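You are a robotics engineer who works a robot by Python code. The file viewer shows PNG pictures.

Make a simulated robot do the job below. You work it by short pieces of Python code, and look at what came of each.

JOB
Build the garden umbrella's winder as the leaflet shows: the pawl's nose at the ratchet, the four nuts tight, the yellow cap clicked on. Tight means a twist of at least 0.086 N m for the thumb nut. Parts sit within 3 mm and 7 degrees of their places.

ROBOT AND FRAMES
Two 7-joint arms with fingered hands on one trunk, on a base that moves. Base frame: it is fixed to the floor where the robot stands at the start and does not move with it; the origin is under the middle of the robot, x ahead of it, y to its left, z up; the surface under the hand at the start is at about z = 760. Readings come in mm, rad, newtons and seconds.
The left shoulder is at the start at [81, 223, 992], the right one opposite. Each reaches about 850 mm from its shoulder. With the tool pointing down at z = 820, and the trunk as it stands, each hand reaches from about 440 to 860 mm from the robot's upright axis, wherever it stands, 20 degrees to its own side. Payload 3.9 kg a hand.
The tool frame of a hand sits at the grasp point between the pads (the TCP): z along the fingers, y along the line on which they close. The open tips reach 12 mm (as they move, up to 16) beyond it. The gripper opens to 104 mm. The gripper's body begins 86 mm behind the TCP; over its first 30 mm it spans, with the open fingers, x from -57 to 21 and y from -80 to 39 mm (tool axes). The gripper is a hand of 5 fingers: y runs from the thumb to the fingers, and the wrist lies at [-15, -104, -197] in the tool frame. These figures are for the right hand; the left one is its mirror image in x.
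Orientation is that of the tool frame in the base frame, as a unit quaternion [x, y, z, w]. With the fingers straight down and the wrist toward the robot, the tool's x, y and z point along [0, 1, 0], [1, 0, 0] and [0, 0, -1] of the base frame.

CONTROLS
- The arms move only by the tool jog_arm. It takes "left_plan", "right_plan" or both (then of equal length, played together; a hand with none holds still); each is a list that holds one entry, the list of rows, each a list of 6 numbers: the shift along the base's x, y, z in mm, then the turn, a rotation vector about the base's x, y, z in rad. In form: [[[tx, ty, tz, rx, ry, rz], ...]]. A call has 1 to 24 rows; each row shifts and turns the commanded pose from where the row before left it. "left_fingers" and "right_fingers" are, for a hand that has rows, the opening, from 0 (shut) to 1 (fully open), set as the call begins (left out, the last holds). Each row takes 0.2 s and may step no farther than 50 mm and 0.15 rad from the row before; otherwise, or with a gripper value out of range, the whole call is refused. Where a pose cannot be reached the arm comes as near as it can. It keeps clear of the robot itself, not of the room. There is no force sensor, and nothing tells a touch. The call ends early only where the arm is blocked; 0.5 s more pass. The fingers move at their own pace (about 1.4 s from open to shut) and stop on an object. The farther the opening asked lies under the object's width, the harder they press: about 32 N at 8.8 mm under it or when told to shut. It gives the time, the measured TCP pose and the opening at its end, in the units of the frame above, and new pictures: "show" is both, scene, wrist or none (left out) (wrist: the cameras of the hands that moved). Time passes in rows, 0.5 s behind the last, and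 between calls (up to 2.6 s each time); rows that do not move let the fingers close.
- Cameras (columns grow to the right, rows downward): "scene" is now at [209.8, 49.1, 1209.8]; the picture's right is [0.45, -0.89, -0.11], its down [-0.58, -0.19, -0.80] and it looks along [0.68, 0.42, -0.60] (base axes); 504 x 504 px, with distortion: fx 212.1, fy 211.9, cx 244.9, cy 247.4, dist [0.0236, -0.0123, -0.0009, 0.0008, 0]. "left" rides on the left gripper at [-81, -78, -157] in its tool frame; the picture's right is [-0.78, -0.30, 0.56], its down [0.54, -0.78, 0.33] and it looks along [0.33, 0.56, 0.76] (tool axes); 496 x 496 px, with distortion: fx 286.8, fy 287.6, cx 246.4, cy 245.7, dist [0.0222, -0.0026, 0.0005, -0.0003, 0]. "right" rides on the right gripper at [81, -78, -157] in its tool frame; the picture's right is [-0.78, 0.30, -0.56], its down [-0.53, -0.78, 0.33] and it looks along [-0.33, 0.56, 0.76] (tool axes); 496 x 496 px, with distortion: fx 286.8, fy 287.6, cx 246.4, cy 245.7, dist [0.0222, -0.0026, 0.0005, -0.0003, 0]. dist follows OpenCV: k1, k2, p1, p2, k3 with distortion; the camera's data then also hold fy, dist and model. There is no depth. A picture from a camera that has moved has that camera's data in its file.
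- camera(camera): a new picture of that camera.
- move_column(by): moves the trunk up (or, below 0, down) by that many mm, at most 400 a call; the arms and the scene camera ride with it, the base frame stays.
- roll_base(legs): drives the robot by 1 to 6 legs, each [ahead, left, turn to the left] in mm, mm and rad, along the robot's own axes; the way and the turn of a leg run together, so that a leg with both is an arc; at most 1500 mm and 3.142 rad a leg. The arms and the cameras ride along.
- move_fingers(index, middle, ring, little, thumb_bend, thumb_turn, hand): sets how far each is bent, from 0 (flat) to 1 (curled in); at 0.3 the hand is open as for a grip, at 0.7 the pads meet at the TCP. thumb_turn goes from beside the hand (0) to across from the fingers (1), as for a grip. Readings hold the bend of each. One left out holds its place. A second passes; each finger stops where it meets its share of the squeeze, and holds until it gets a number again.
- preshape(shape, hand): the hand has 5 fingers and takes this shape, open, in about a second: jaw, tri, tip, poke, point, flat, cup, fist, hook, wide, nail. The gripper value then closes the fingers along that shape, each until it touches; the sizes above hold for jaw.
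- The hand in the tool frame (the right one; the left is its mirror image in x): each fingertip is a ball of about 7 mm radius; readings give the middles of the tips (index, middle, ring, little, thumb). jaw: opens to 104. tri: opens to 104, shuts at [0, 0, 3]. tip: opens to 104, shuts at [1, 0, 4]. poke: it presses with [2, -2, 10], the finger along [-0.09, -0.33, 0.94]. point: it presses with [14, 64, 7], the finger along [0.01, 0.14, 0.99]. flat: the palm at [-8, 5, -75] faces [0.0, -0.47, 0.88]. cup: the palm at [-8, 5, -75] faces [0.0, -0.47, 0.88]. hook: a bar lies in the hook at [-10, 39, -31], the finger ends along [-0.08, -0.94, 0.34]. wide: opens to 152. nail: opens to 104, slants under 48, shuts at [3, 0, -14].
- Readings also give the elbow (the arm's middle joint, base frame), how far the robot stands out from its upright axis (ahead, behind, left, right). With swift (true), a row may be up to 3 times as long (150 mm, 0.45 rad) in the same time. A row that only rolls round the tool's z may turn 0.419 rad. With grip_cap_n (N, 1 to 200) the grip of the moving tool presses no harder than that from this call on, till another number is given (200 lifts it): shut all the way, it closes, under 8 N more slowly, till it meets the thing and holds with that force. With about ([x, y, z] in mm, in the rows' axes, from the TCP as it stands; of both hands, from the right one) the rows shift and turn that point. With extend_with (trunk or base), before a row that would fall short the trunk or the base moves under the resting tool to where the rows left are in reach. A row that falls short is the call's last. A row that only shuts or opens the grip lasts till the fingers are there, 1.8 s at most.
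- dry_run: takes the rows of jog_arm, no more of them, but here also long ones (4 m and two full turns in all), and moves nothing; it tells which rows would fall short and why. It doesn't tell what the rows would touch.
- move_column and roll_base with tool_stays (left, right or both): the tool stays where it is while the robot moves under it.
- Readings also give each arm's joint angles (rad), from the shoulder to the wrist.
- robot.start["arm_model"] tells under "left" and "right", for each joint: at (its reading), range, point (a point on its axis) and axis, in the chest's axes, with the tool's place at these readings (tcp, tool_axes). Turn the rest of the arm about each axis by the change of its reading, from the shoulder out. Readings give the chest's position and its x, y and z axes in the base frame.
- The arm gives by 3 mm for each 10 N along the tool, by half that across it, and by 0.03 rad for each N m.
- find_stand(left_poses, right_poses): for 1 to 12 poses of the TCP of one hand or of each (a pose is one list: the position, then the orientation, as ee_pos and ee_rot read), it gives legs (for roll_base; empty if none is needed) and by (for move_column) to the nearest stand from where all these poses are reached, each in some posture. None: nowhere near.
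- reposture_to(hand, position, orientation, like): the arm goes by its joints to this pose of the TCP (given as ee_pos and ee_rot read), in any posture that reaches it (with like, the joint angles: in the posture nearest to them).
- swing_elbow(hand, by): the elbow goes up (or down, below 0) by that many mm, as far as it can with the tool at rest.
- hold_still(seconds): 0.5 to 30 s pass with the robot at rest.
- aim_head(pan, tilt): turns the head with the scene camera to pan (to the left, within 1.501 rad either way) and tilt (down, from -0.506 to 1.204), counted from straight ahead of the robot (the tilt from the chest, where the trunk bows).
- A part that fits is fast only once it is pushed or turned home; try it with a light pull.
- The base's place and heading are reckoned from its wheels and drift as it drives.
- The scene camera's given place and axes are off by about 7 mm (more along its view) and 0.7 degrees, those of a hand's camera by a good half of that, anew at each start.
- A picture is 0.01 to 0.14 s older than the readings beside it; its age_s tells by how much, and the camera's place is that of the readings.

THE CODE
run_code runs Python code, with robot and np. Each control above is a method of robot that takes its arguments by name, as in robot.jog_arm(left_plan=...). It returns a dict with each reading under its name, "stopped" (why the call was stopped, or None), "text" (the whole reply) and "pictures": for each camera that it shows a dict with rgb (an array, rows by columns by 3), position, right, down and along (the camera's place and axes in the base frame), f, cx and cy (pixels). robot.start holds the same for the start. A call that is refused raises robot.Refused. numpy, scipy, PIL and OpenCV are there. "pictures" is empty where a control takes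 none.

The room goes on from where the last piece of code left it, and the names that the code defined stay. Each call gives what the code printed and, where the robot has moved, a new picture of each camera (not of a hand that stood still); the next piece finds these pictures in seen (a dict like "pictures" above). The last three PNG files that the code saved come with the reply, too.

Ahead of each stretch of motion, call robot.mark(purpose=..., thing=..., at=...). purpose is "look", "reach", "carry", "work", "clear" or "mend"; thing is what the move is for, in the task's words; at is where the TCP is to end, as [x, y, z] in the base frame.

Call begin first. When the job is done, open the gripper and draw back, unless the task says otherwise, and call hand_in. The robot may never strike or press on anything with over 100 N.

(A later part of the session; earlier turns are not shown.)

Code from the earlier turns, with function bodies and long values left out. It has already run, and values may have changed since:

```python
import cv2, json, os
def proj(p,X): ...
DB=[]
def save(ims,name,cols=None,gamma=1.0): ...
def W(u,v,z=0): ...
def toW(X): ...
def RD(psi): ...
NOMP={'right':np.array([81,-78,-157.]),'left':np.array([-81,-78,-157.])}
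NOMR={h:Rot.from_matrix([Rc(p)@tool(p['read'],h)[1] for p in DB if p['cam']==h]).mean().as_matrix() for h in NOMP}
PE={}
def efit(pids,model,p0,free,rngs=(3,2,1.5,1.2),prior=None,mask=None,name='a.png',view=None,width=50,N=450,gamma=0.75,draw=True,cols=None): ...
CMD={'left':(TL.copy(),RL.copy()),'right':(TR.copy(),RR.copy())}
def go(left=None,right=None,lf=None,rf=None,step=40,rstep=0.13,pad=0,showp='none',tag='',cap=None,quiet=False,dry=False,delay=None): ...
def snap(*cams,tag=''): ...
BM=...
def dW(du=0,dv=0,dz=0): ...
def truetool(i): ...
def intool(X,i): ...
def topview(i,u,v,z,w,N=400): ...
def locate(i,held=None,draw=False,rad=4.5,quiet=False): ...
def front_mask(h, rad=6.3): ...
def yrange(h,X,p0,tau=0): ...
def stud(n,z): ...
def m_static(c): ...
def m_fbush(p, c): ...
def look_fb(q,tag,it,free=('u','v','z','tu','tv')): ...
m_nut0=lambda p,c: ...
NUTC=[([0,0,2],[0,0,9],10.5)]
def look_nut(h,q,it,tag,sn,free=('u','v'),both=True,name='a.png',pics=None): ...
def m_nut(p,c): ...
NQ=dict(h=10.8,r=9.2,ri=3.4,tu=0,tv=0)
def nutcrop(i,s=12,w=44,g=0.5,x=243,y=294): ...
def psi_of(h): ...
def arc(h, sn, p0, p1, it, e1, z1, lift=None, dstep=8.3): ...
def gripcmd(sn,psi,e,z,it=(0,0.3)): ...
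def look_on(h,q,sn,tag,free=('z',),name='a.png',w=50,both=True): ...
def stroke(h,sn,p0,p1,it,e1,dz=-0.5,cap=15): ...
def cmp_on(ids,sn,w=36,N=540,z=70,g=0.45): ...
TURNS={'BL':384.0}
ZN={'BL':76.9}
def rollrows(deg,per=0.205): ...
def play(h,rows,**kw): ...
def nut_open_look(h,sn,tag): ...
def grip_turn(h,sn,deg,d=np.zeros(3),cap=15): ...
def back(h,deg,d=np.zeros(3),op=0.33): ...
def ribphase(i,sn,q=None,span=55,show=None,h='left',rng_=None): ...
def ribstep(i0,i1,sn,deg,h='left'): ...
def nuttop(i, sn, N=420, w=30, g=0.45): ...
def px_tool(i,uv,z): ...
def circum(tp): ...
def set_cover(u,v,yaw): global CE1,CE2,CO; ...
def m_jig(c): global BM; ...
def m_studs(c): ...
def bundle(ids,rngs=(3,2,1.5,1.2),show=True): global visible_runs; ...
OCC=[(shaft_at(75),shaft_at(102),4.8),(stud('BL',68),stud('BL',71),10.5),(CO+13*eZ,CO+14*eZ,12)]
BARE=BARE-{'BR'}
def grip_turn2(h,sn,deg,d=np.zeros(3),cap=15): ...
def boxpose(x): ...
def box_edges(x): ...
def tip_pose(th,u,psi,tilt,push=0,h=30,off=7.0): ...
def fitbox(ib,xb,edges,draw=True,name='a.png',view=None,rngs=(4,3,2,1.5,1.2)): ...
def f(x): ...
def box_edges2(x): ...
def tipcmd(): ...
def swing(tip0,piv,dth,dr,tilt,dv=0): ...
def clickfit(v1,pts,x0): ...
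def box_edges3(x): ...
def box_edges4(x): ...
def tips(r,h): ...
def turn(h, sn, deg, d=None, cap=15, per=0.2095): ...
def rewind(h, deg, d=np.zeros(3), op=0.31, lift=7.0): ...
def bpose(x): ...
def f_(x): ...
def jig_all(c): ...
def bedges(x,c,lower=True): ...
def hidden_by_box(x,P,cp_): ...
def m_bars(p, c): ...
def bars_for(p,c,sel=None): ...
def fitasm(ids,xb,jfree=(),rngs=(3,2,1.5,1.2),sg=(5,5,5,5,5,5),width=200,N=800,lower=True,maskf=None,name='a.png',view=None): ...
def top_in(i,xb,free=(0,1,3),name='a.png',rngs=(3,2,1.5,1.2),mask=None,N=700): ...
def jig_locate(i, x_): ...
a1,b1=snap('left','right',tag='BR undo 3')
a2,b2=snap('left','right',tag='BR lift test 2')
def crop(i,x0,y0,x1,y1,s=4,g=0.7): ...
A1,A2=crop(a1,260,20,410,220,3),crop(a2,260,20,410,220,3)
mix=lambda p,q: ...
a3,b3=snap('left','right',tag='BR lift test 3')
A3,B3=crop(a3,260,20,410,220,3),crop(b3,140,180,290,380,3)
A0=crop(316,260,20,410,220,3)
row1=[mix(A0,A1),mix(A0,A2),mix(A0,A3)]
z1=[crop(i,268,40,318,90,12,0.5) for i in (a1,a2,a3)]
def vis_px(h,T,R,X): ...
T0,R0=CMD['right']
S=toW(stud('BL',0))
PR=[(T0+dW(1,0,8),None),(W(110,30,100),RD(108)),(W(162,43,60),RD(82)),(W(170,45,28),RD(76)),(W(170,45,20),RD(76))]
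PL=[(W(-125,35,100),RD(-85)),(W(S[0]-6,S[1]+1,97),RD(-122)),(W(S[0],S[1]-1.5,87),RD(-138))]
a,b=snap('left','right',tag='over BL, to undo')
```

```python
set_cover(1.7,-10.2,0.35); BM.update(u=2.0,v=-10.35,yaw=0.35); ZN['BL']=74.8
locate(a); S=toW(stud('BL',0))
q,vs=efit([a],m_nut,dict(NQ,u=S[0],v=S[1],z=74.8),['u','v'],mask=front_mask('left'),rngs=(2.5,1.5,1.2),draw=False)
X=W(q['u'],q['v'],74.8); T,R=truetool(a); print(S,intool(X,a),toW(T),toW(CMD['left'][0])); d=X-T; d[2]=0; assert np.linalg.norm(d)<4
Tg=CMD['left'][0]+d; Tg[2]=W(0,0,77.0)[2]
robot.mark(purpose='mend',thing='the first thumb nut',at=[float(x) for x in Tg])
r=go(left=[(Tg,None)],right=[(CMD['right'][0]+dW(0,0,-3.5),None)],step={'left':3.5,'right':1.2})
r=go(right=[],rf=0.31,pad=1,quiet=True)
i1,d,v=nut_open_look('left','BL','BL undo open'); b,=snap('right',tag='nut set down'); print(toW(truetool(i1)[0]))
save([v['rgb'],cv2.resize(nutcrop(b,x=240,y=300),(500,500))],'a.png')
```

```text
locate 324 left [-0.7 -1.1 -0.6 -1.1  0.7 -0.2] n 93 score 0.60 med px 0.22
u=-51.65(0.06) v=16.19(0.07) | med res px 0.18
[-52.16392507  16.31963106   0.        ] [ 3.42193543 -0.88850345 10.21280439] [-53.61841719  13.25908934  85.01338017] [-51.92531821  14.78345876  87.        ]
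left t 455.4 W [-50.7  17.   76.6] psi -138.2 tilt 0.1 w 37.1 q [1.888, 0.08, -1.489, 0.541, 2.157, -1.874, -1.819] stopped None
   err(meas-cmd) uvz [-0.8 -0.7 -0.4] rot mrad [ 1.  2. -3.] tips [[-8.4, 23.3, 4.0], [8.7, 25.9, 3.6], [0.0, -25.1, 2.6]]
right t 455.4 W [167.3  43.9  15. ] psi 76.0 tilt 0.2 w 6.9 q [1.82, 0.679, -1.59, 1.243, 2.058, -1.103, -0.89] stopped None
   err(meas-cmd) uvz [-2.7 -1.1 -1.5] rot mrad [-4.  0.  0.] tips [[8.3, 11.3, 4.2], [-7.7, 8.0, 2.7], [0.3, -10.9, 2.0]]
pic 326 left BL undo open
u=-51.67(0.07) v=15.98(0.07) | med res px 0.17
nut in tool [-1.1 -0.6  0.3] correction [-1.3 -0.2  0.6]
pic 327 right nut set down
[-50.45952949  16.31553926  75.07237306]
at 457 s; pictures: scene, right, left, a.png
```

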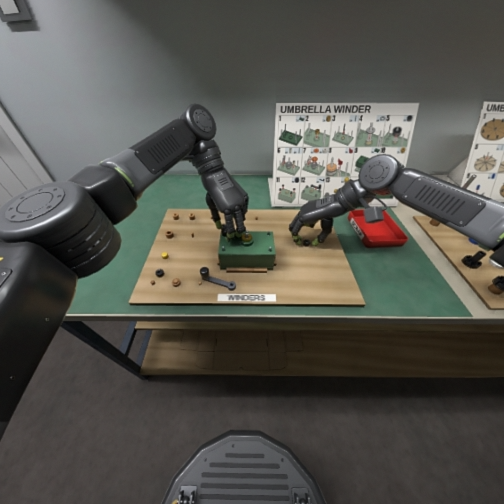

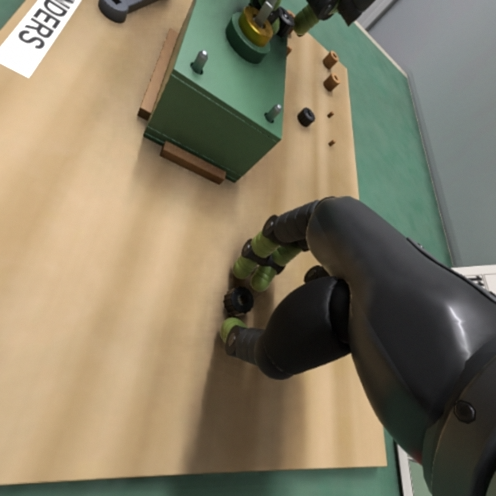

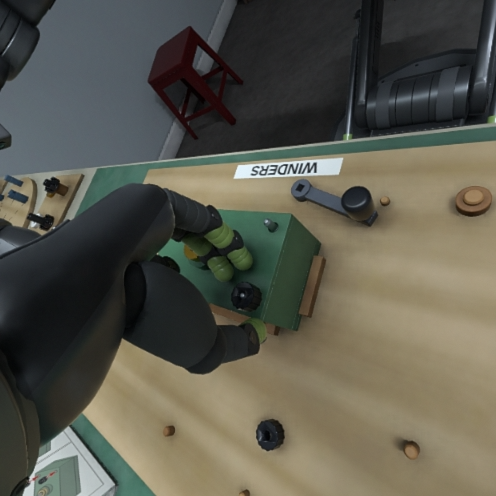

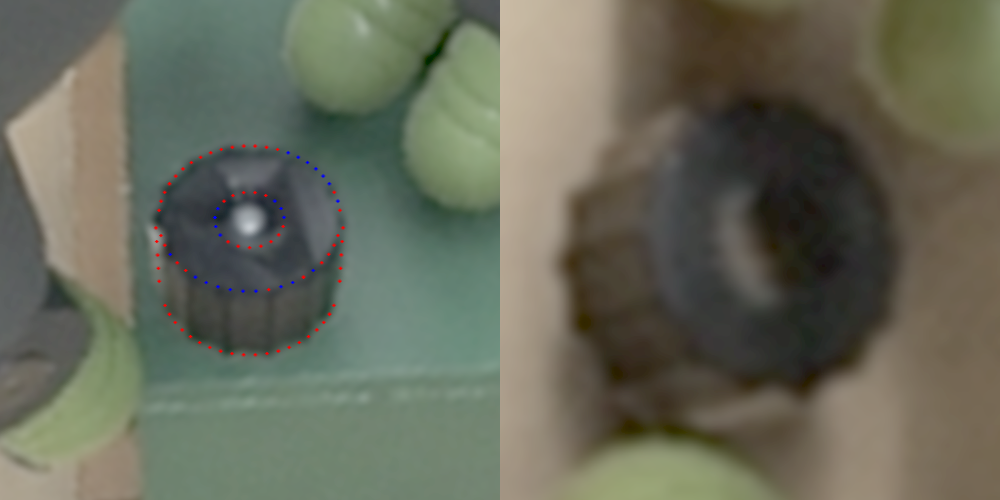

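```python
r=play('left',[list(dW(-1.3,-0.2,0))+[0,0,0]]+[[0]*6]*4+rollrows(60,0.11),left_fingers=0.0,grip_cap_n=25); print(circum(r['left_fingertips']))
a,b=snap('left','right',tag='BL loosen'); locate(a,('left',NUTC)); print(toW(truetool(a)[0]))
save([nutcrop(i1),nutcrop(a),cv2.resize(mix(crop(327,120,0,320,200,3),crop(b,120,0,320,200,3)),(528,528))],'a.png')
```

```text
left t 460.7 psi -78.0 err [-4.  -0.6  0.3] rot [-12.  -0.  -2.] tips [[-5.6, 14.1, 5.6], [11.9, 5.5, 1.4], [-7.8, -10.1, 1.4]] None
[-0.7  1.9 13.1]
pic 328 left BL loosen
pic 329 right BL loosen
locate 328 left [ 0.4 -0.5  0.1  2.5  2.6  0.5] n 189 score 0.66 med px 0.15
[-54.74481905  17.1986685   77.40104637]
at 461 s; pictures: scene, left, a.png
```

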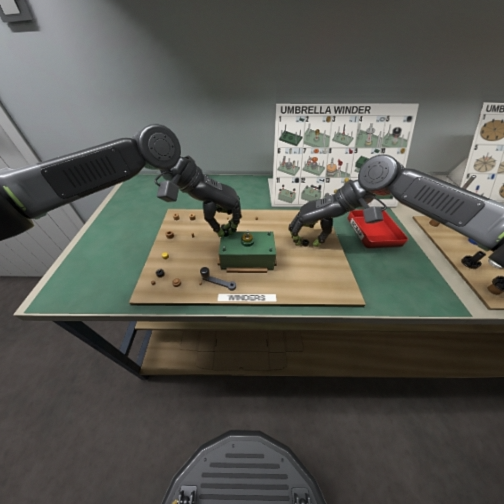

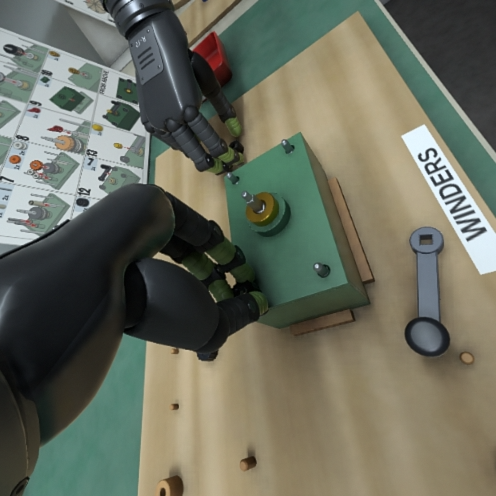

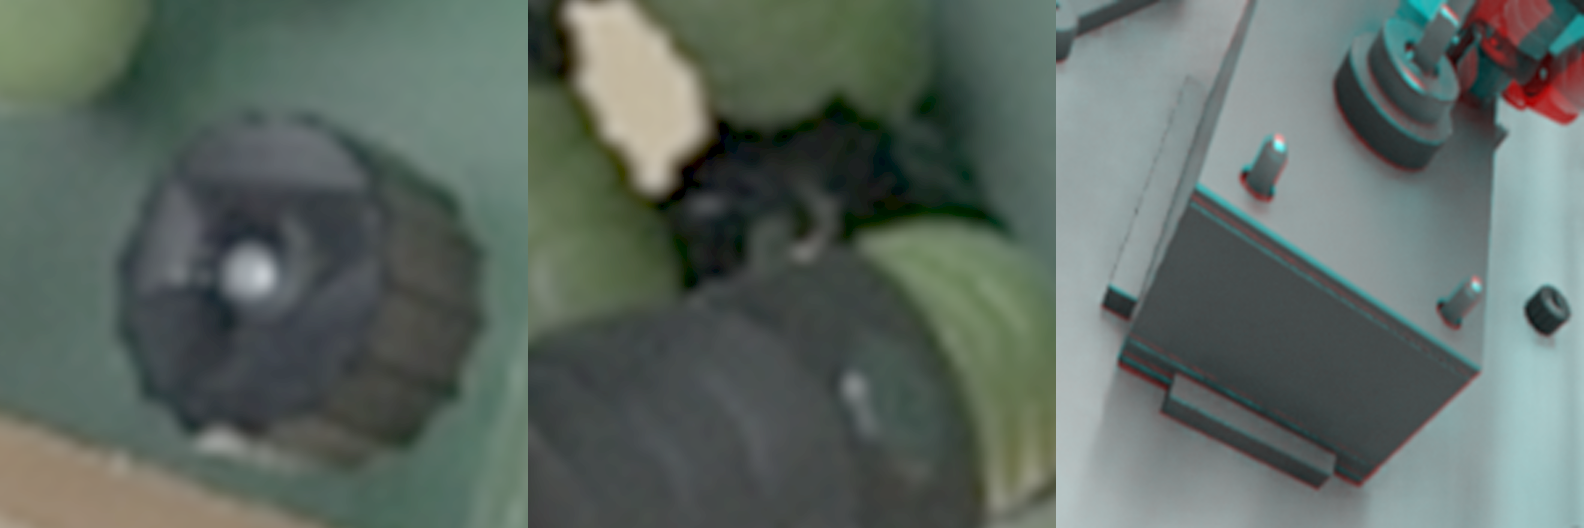

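```python
r=play('left',[[0]*6,list(dW(2.0,-1.0,0))+[0,0,0]],left_fingers=0.31)
i2,d,v=nut_open_look('left','BL','BL undo open 2'); print(toW(truetool(i2)[0]),toW(CMD['left'][0])); ribstep(i1,i2,'BL',-60)
save([v['rgb'],nuttop(i1,'BL',500),nuttop(i2,'BL',500)],'a.png')
```

```text
left t 462.6 psi -78.0 err [-0.1 -2.2  0.9] rot [-4. -1. -2.] tips [[-8.8, 23.5, 5.0], [9.2, 23.4, 4.1], [0.1, -24.4, 3.6]] None
pic 330 left BL undo open 2
u=-52.61(0.07) v=17.35(0.09) | med res px 0.13
nut in tool [ 3.  -1.5  2.1] correction [-2.3  2.6 -1.2]
[-50.50628348  14.74487136  76.85685327] [-49.25302392  16.51558678  77.        ]
u=-51.67(0.07) v=15.98(0.07) | med res px 0.17
u=-52.61(0.07) v=17.35(0.09) | med res px 0.13
ribs 7.9 (0.033) -> 10.9 (0.058); nut lags the stroke by -5.5 mod 25.7
at 463 s; pictures: scene, left, a.png
```

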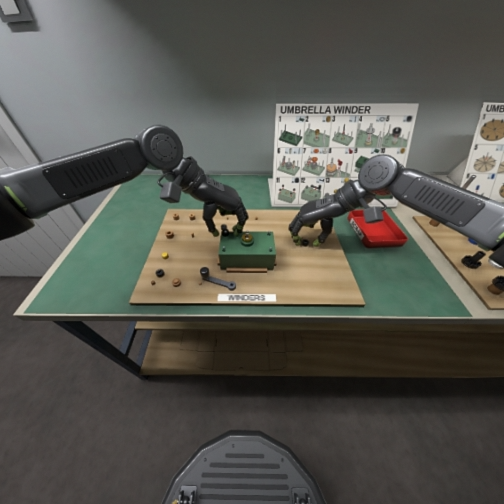

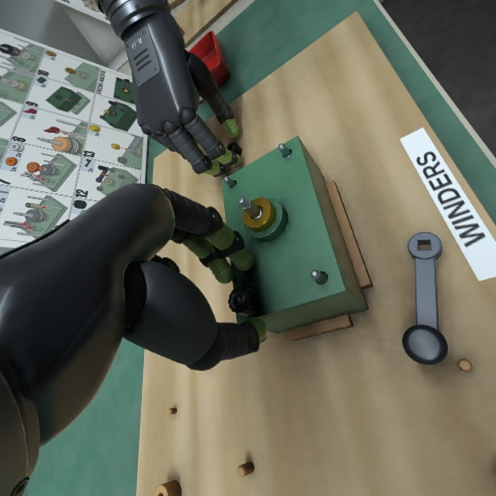

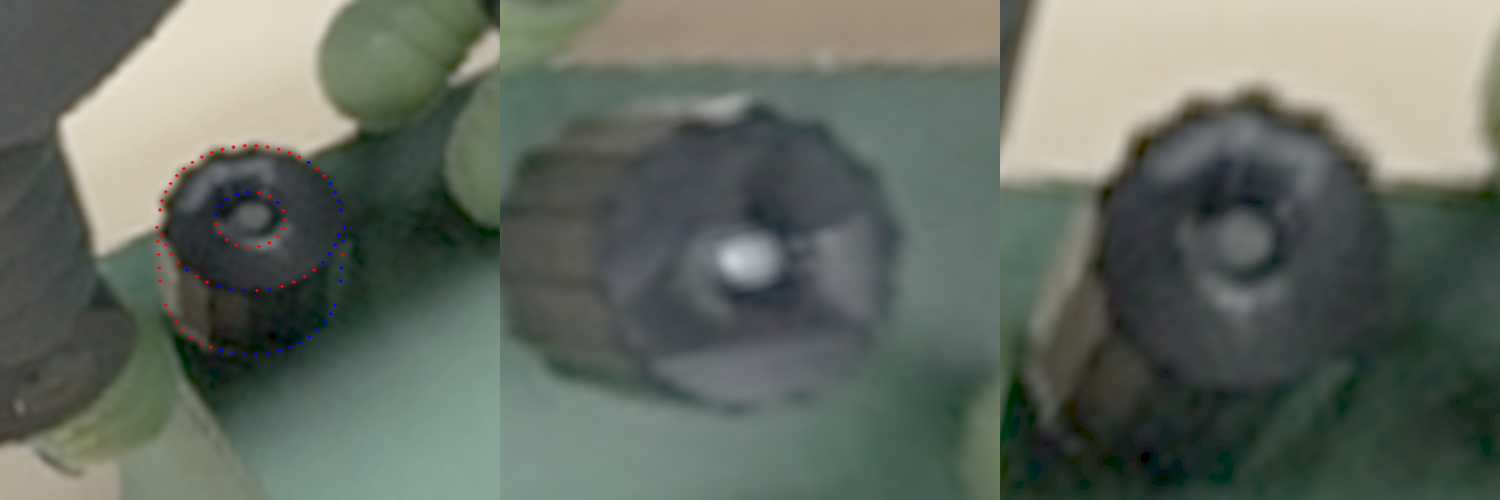

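```python
def ntop(i,p,z,w=26,N=460,g=0.45):
    im=topview(i,p[0],p[1],z,w,N); return (255*(im/255.)**g).astype(np.uint8)
ims=[ntop(268,(-52.2,17.5),74.8),ntop(315,(-51.7,16.3),74.8),ntop(316,(-51.9,16.3),74.8),ntop(i2,(-52.6,17.3),74.8),ntop(283,(-52,15.5),74.8),ntop(317,(-51.9,16.3),74.8),ntop(324,(-51.7,16.2),74.8),ntop(i1,(-51.7,16),74.8)]
save(ims,'a.png',4)
for i in (268,315,316,324,i1,i2): print(i,np.round(ribphase(i,'BL',h=DB[i]['cam']),3))
```

```text
u=-51.84(0.05) v=18.21(0.05) | med res px 0.19
268 [9.182 0.054]
u=-51.75(0.05) v=16.02(0.06) | med res px 0.19
315 [11.49   0.039]
u=-51.41(0.07) v=16.41(0.06) | med res px 0.13
316 [11.171  0.033]
u=-51.65(0.06) v=16.19(0.07) | med res px 0.18
324 [8.669 0.03 ]
u=-51.67(0.07) v=15.98(0.07) | med res px 0.17
326 [7.864 0.033]
u=-52.61(0.07) v=17.35(0.09) | med res px 0.13
330 [10.894  0.058]
at 463 s; pictures: a.png
```

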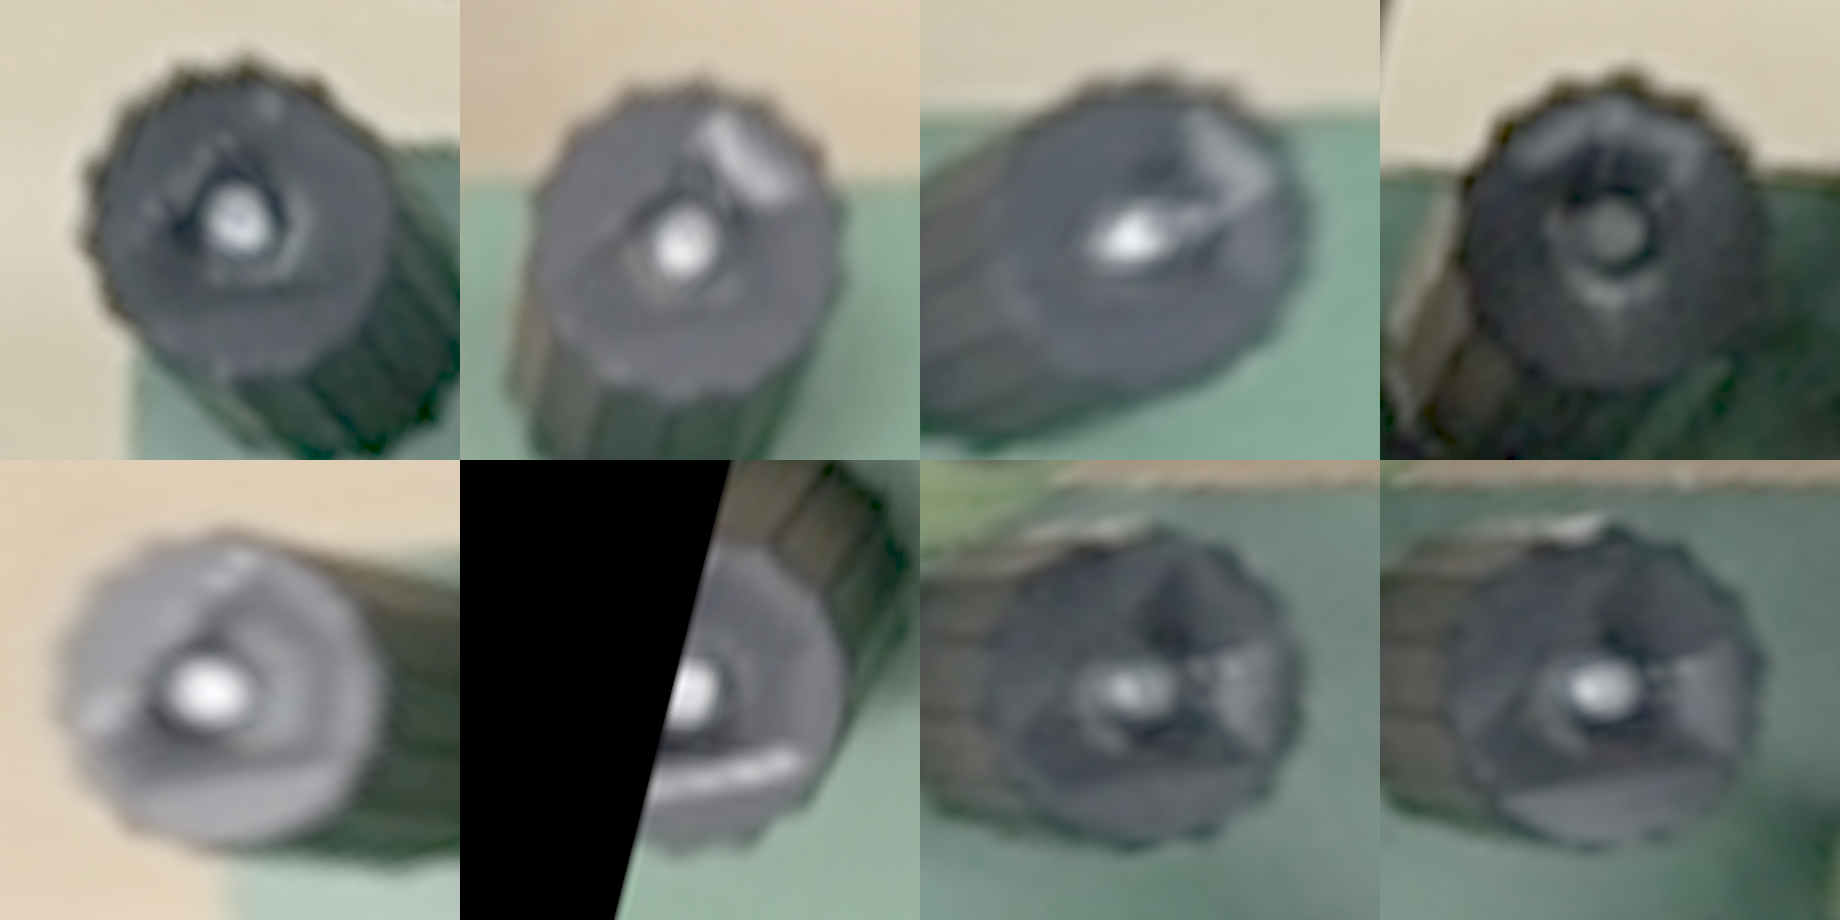

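```python
TURNS['BL']=1070; ZN['BL']=75.0
r=turn('left','BL',-183,dW(-1.7,1.4,0),cap=12)
a,=snap('left',tag='BL undo 1'); locate(a,('left',NUTC)); print(toW(truetool(a)[0]),toW(CMD['left'][0]))
r=rewind('left',-243,dW(0,0,0.8))
i3,d,v=nut_open_look('left','BL','BL undo open 3'); print(toW(truetool(i3)[0]),toW(CMD['left'][0]))
save([cv2.resize(nutcrop(a),(500,500)),v['rgb'],nuttop(i3,'BL',500)],'a.png')
```

```text
left t 467.2 psi 105.0 err [-1.6 -0.6  0.4] rot [ 6. -7.  3.] tips [[-9.0, 8.6, 3.5], [8.5, 11.8, 3.6], [0.0, -15.5, 2.7]] None
  circum [ 1.7 -0.6 14.2] turns 889
pic 331 left BL undo 1
locate 331 left [ 1.1  1.4 -1.3 -0.7  1.5 -1.5] n 94 score 0.53 med px 0.12
[-53.80642877  18.57282235  76.13494211] [-50.95302392  17.91558678  77.        ]
left t 471.2 psi -138.0 err [ 0.1 -2.  -0.4] rot [-1.  3. -5.] tips [[-9.3, 22.7, 3.8], [8.5, 22.6, 3.7], [-0.4, -24.6, 3.0]] None
pic 332 left BL undo open 3
u=-52.31(0.09) v=16.64(0.07) | med res px 0.20
nut in tool [-0.  -0.8  0.3] correction [-0.7  0.7  0.6]
[-51.7868853   16.09204187  75.84074884] [-50.95302392  17.91558678  77.8       ]
at 471 s; pictures: scene, left, a.png
```

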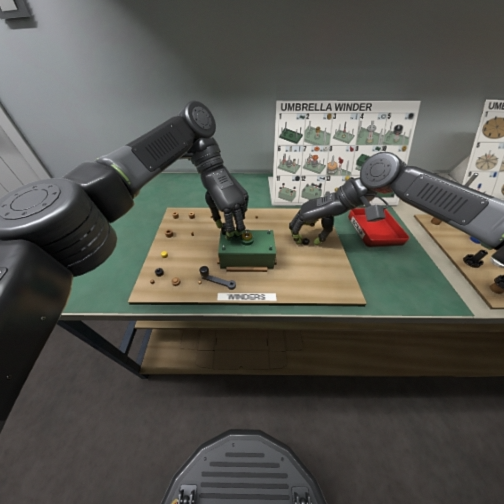

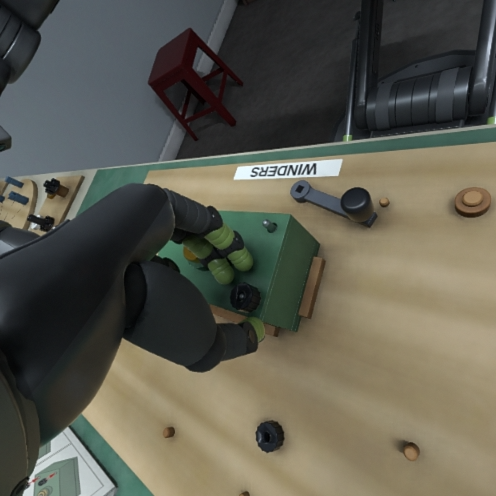

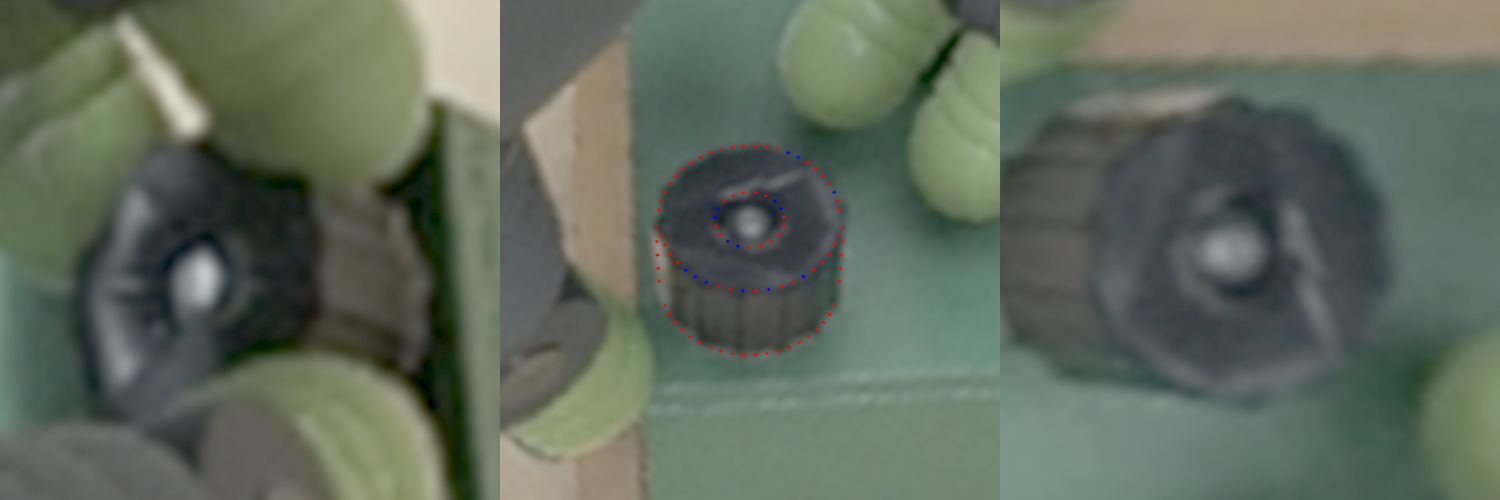

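```python
def seat_ok(i,ref,box=(120,0,320,200)):
    x0,y0,x1,y1=box; g=lambda j: np.float32(DB[j]['rgb'][100:195,125:260].mean(2))
    (dx,dy),_=cv2.phaseCorrelate(g(ref),g(i)); print('  winder shift px %.2f %.2f'%(dx,dy)); return np.hypot(dx,dy)<2.0
vs=[]
for k in range(3):
    r=turn('left','BL',-243,dW(0.3,-0.4,0) if k==0 else None,cap=12)
    b,=snap('right',tag='watch'); assert seat_ok(b,329) and np.hypot(*circum(r['left_fingertips'])[:2])<3.5
    r=rewind('left',-243,dW(0,0,0.65))
    i3,d,v=nut_open_look('left','BL','BL undo open'); vs.append(v); print(toW(truetool(i3)[0]),ZN['BL'])
    b,=snap('right',tag='watch'); save(vs,'a.png'); assert seat_ok(b,329) and np.linalg.norm(d)<3
```

```text
left t 477.6 psi 105.0 err [ 0.2 -1.9 -0.1] rot [ 0. -2.  1.] tips [[-8.9, 12.7, 3.2], [8.3, 11.4, 3.3], [1.0, -13.9, 3.3]] None
  circum [-1.1  0.9 14.1] turns 648
pic 333 right watch
  winder shift px 0.81 -1.27
left t 481.9 psi -138.0 err [-2.  -1.4 -0.9] rot [ 2. -1. -0.] tips [[-9.2, 22.9, 4.3], [7.8, 23.7, 4.3], [-0.3, -24.2, 2.9]] None
pic 334 left BL undo open
u=-52.02(0.09) v=16.57(0.08) | med res px 0.19
nut in tool [ 1.1 -0.   0.8] correction [0.7 0.9 0.1]
[-52.80856203  15.83569931  77.03086415] 76.18333333333334
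pic 335 right watch
  winder shift px 0.50 -0.77
left t 487.0 psi 105.0 err [-0.  -1.8 -1.1] rot [-2. -2.  9.] tips [[-9.2, 10.2, 3.6], [7.6, 11.2, 3.6], [-1.3, -15.0, 2.6]] None
  circum [-0.1 -0.3 13.9] turns 407
pic 336 right watch
  winder shift px 0.51 -0.89
left t 491.2 psi -138.0 err [ 0.4 -2.2 -1.7] rot [ 4.  5. -3.] tips [[-9.0, 22.8, 3.6], [8.5, 22.8, 4.1], [0.0, -24.9, 3.2]] None
pic 337 left BL undo open
u=-52.25(0.08) v=16.26(0.09) | med res px 0.19
nut in tool [ 0.7 -0.7 -0.2] correction [-0.1  1.1  1.1]
[-52.29274842  15.27175495  76.61700898] 76.85833333333333
pic 338 right watch
  winder shift px 0.49 -0.79
left t 496.2 psi 105.0 err [-0.6 -1.9  0.3] rot [ 7. -3.  5.] tips [[-8.9, 11.1, 4.2], [9.1, 11.1, 4.2], [0.0, -13.9, 1.8]] None
  circum [ 0.1  0.7 13.8] turns 166
pic 339 right watch
  winder shift px 0.64 -1.25
left t 500.5 psi -138.0 err [-0.9 -1.1 -0.2] rot [ 5.  2. -3.] tips [[-8.5, 22.9, 4.0], [9.0, 22.7, 3.5], [0.4, -23.8, 2.2]] None
pic 340 left BL undo open
u=-52.21(0.10) v=16.44(0.08) | med res px 0.19
nut in tool [-0.  -0.1  0.6] correction [-0.3  0.2  0.3]
[-52.08465367  16.36422262  78.18260257] 77.53333333333333
pic 341 right watch
  winder shift px 0.12 -0.82
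at 501 s; pictures: scene, a.png
```

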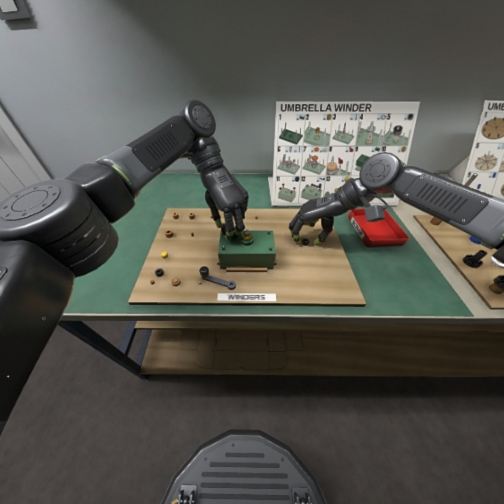

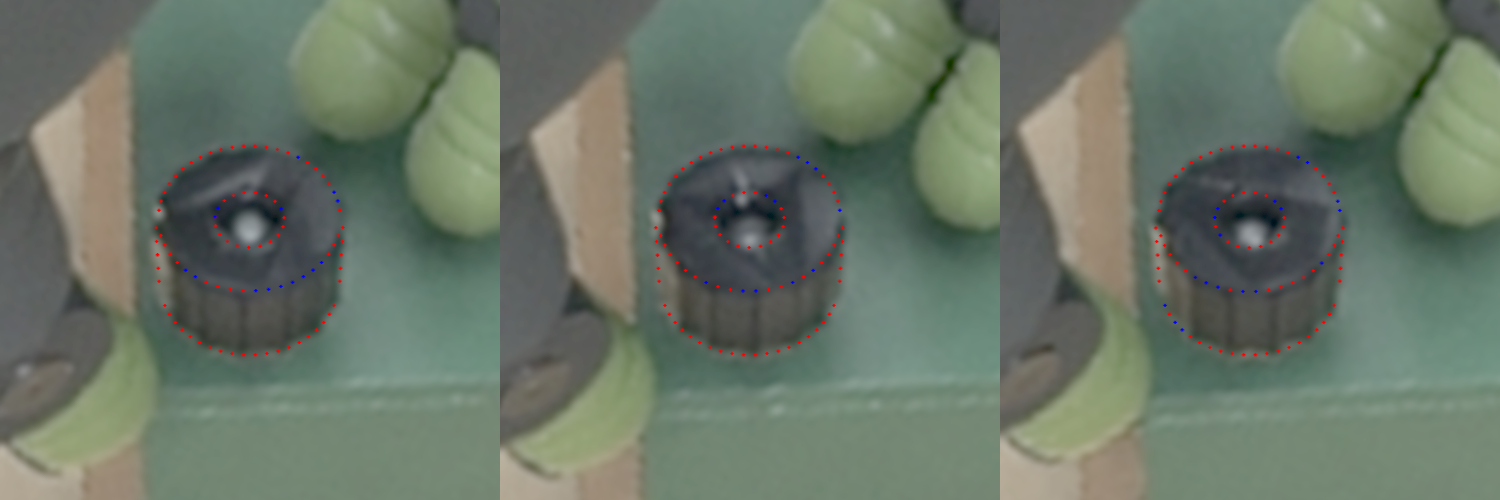

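```python
r=turn('left','BL',-246,dW(0,0.3,-0.8),cap=12)
a1,b1=snap('left','right',tag='BL undone')
r=play('left',[[0,0,1.6,0,0,0]]*4)
a2,b2=snap('left','right',tag='BL lift test'); seat_ok(b1,341); seat_ok(b2,341)
B0,B2=crop(341,120,0,320,200,3),crop(b2,120,0,320,200,3)
save([cv2.resize(nutcrop(a1),(600,600)),cv2.resize(nutcrop(a2),(600,600)),mix(B0,B2)],'a.png')
```

```text
left t 506.5 psi 108.0 err [-0.5 -3.1 -1. ] rot [1. 2. 6.] tips [[-8.4, 12.0, 3.5], [8.8, 10.5, 4.4], [-0.1, -14.1, 3.4]] None
  circum [-0.7  0.5 13.8] turns -78
pic 342 left BL undone
pic 343 right BL undone
left t 507.6 psi 108.0 err [-1.1 -1.6 -0.4] rot [-0.  2.  2.] tips [[-8.4, 12.0, 3.5], [8.8, 10.5, 4.4], [-0.1, -14.1, 3.4]] None
pic 344 left BL lift test
pic 345 right BL lift test
  winder shift px 0.96 -0.19
  winder shift px 1.13 0.23
at 508 s; pictures: scene, right, left, a.png
```

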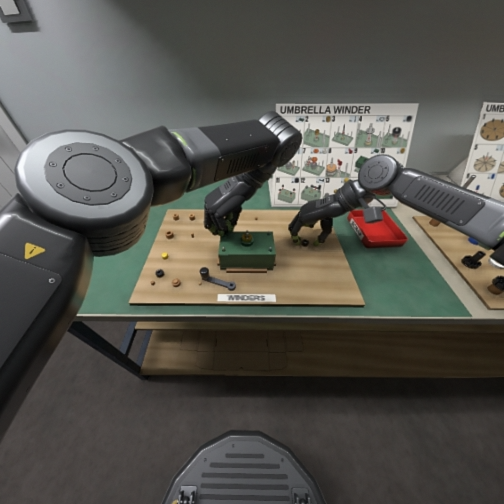

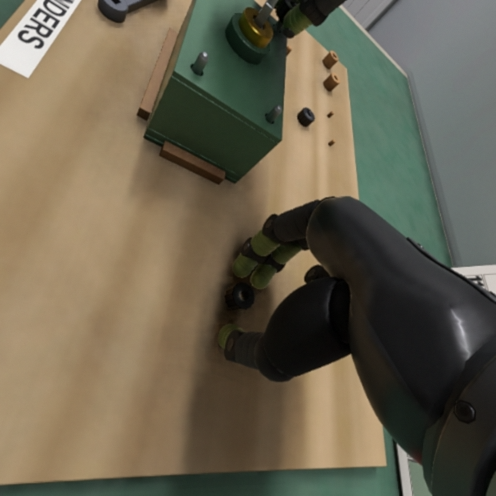

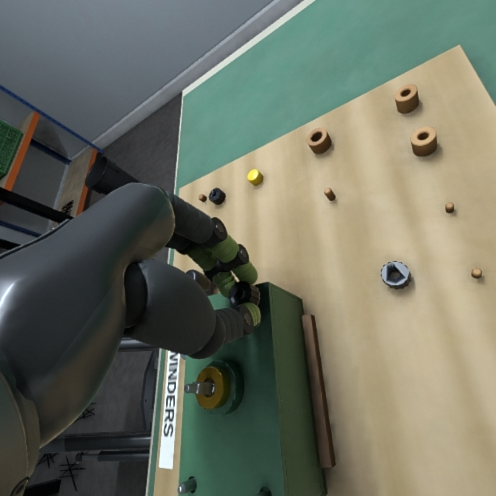

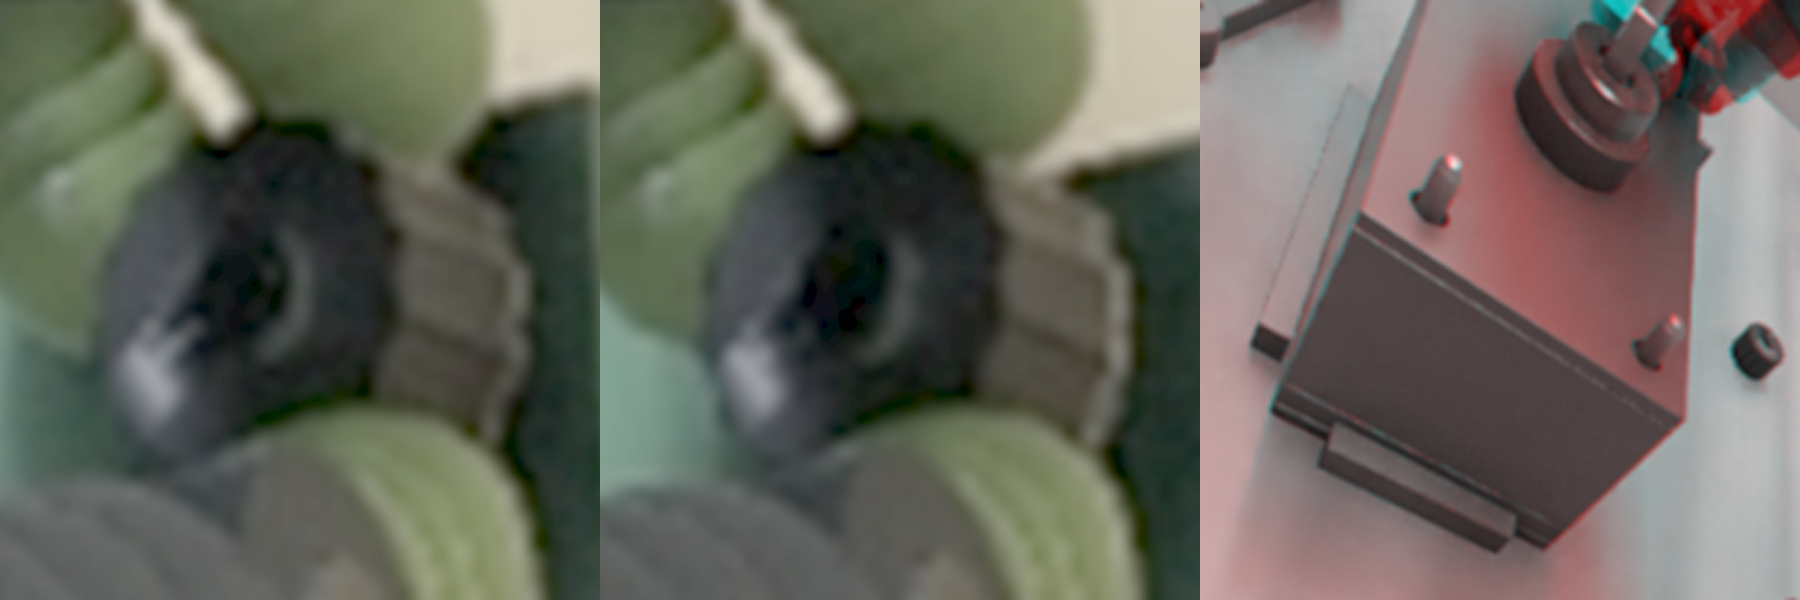

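```python
r=play('left',[[0,0,2.2,0,0,0]]*4)
a3,b3=snap('left','right',tag='BL lift test 2'); seat_ok(b3,341)
for i in (a1,a2,a3): locate(i,('left',NUTC)); print(toW(truetool(i)[0]))
save([nutcrop(i,x=240,y=300,s=9) for i in (327,329,335,341,b3)],'b.png')
save([cv2.resize(nutcrop(a3,w=66,s=9),(600,600)),mix(B0,crop(b3,120,0,320,200,3)),crop(b3,250,0,325,75,8,0.5)],'a.png')
```

```text
left t 508.6 psi 108.0 err [-1.  -2.1 -1.1] rot [-0.  2.  2.] tips [[-8.4, 12.0, 3.5], [8.8, 10.5, 4.4], [-0.1, -14.1, 3.4]] None
pic 346 left BL lift test 2
pic 347 right BL lift test 2
  winder shift px 1.22 -0.10
locate 342 left [ 1.1  1.1 -1.1 -1.4  1.9 -2.2] n 99 score 0.61 med px 0.14
[-52.07856019  15.94252755  76.93329684]
locate 344 left [ 0.1  1.1 -2.2 -0.8  1.1 -2.4] n 107 score 0.59 med px 0.11
[-52.8709313   16.4200173   82.75516334]
locate 346 left [ 0.4  1.  -1.2 -0.6  0.8 -2. ] n 111 score 0.54 med px 0.14
[-52.56152242  16.292918    91.87267325]
at 509 s; pictures: scene, left, b.png, a.png
```

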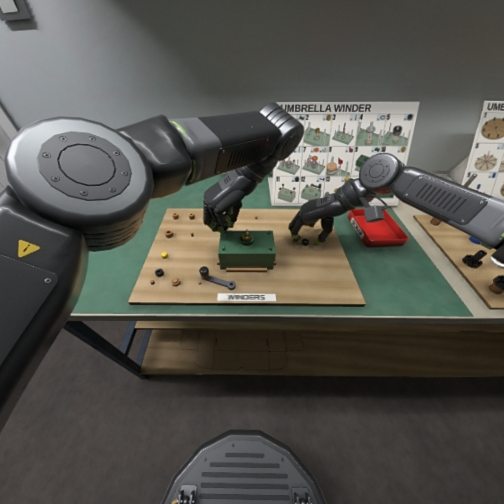

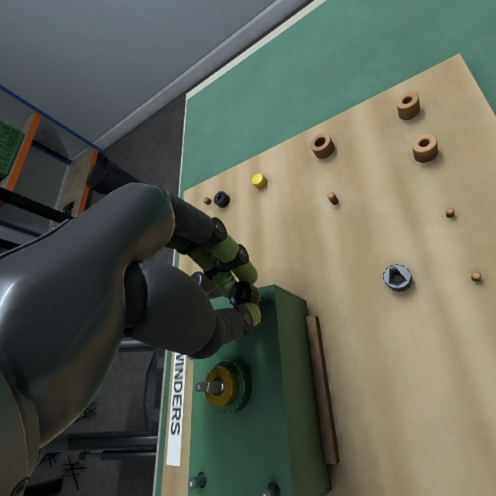

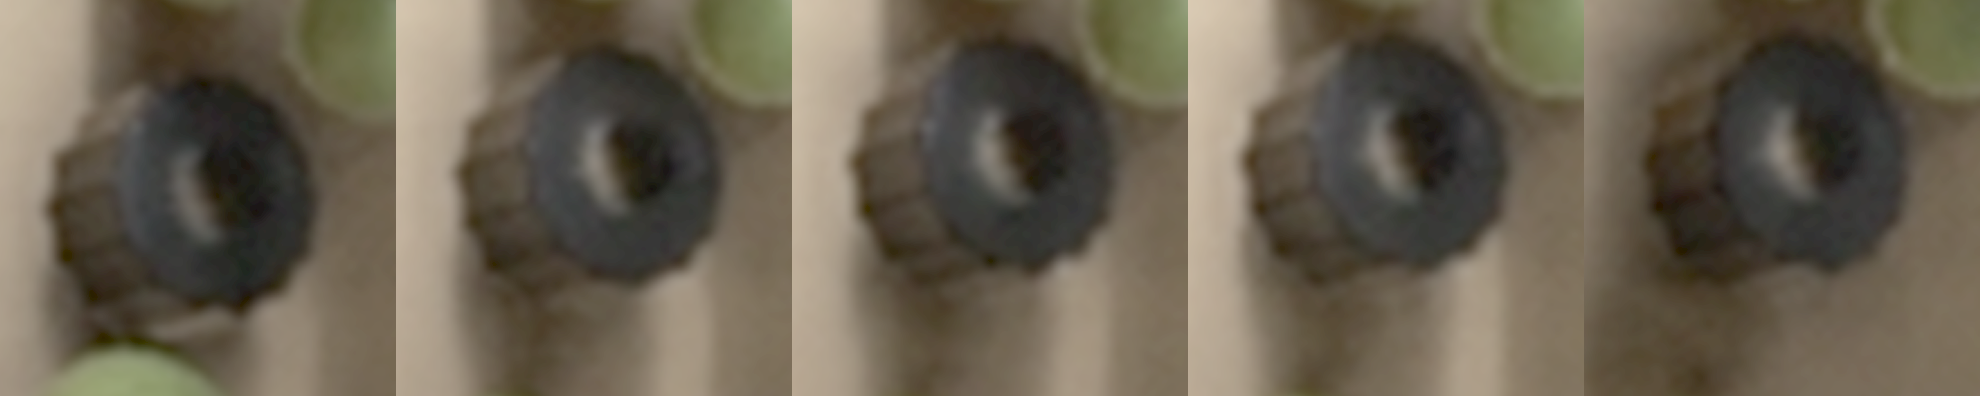

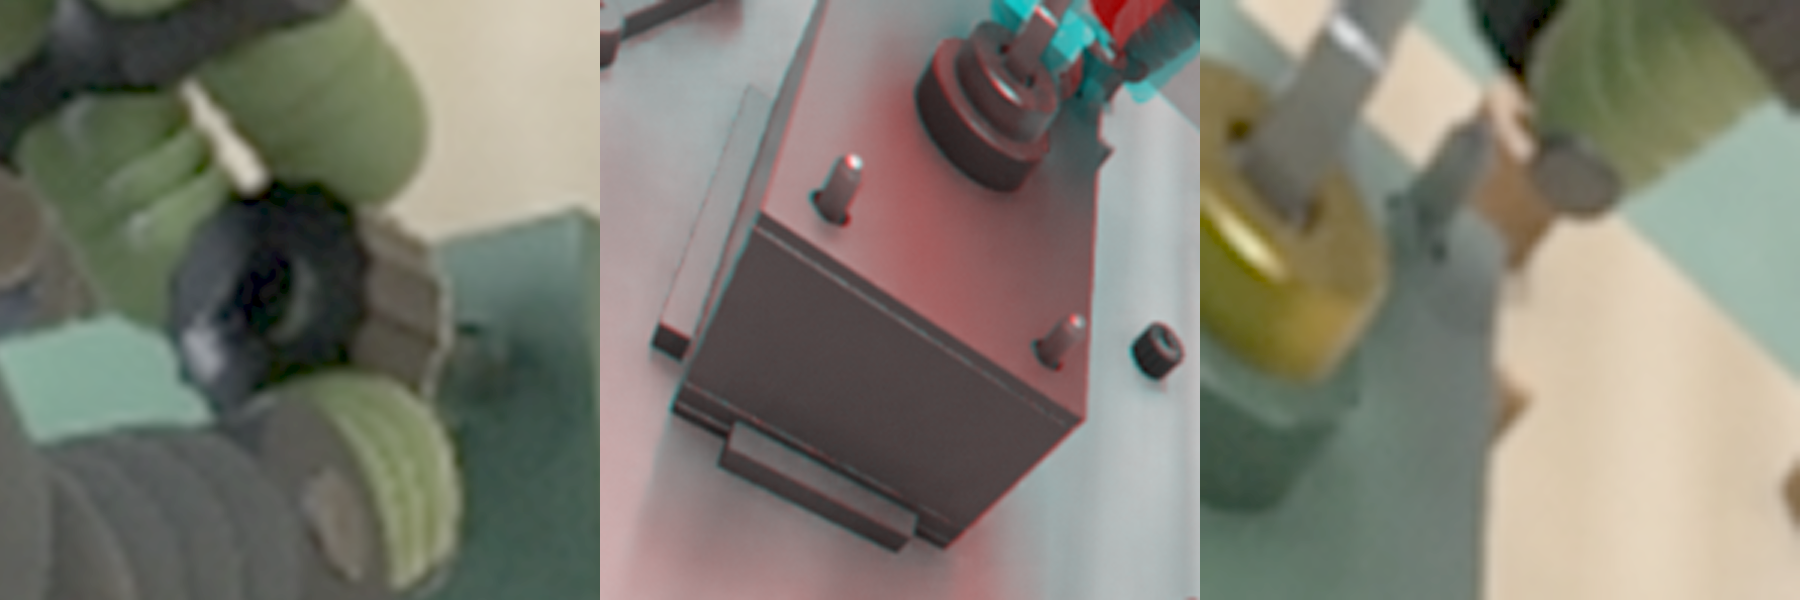

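```python
T0,R0=CMD['left']
PL=[(T0+dW(-12,0,5),RD(103)),(W(-108,15,88),RD(72)),(W(-122,15,50),RD(52)),(W(-122,15,24),RD(45)),(W(-122,15,16.5),RD(45))]
robot.mark(purpose='mend',thing='the first thumb nut',at=[float(x) for x in PL[-1][0]])
r=go(left=PL,step=[12,14,16,10,2.6],rstep=0.149)
r=go(left=[],lf=0.31,pad=2,quiet=True)
a,b=snap('left','right',tag='BL nut set down'); BARE.add('BL'); OCC[:]=[OCC[0],OCC[2]]
locate(a); locate(b); save([nutcrop(a)],'a.png')
```

```text
left t 512.1 W [-123.4   12.6   16.1] psi 45.3 tilt 0.0 w 9.9 q [2.185, 0.326, -2.094, 1.639, 1.314, -1.459, 2.1] stopped None
   err(meas-cmd) uvz [-1.4 -2.4 -0.4] rot mrad [0. 0. 4.] tips [[-10.3, 10.4, 3.7], [8.8, 10.5, 4.4], [-0.1, -14.1, 3.4]]
pic 348 left BL nut set down
pic 349 right BL nut set down
locate 348 left [ 0.3  0.2  1.4 -0.3 -2.9 -0.5] n 79 score 0.46 med px 0.14
locate 349 right [-1.5  0.1 -0.2 -2.5 -1.4 -5.7] n 153 score 0.69 med px 0.18
at 514 s; pictures: scene, left, a.png
```

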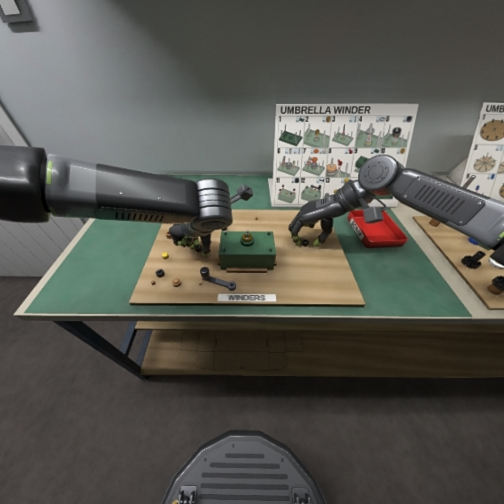

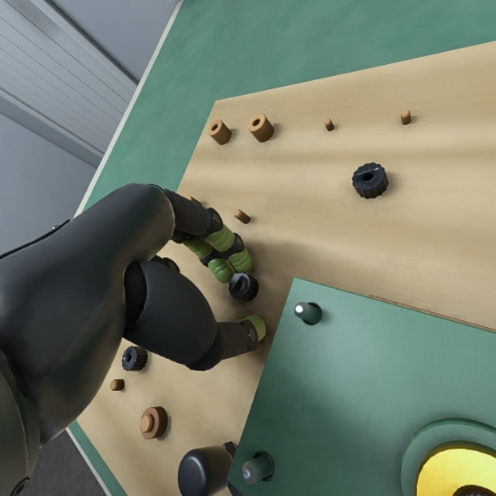

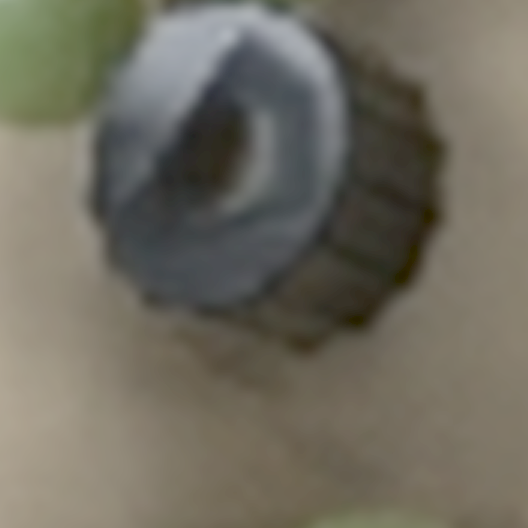

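```python
a2,=snap('left',tag='BL nut set down 2'); PE[a2]=PE[a].copy()
T,R=truetool(a2); X=T+R@np.array([0,9,0.]); p_=toW(X)
q,vs=efit([a2],m_nut,dict(NQ,u=p_[0],v=p_[1],z=16),['u','v','tu','tv'],mask=front_mask('left'),rngs=(4,3,2,1.5,1.2),width=55,N=700,gamma=0.5,name=None,prior={'tu':(0,10),'tv':(0,10)})
print(intool(W(q['u'],q['v'],16),a2),toW(T),DB[a2]['read']['left_fingertips'])
save([vs[0]['rgb'],cv2.resize(nutcrop(a2,w=70,y=290),(700,700))],'a.png')
```

```text
pic 350 left BL nut set down 2
u=-128.50(0.07) v=18.27(0.08) tu=0.14(0.66) tv=-0.90(0.94) | med res px 0.19
[-1.03760051  7.09146963  0.82841378] [-124.19422394   12.53665998   16.82810799] [[-8.6, 22.3, 4.1], [8.6, 22.3, 3.5], [24.9, -6.8, -55.7], [35.8, -7.8, -62.4], [0.5, -23.5, 3.0]]
at 514 s; pictures: a.png
```

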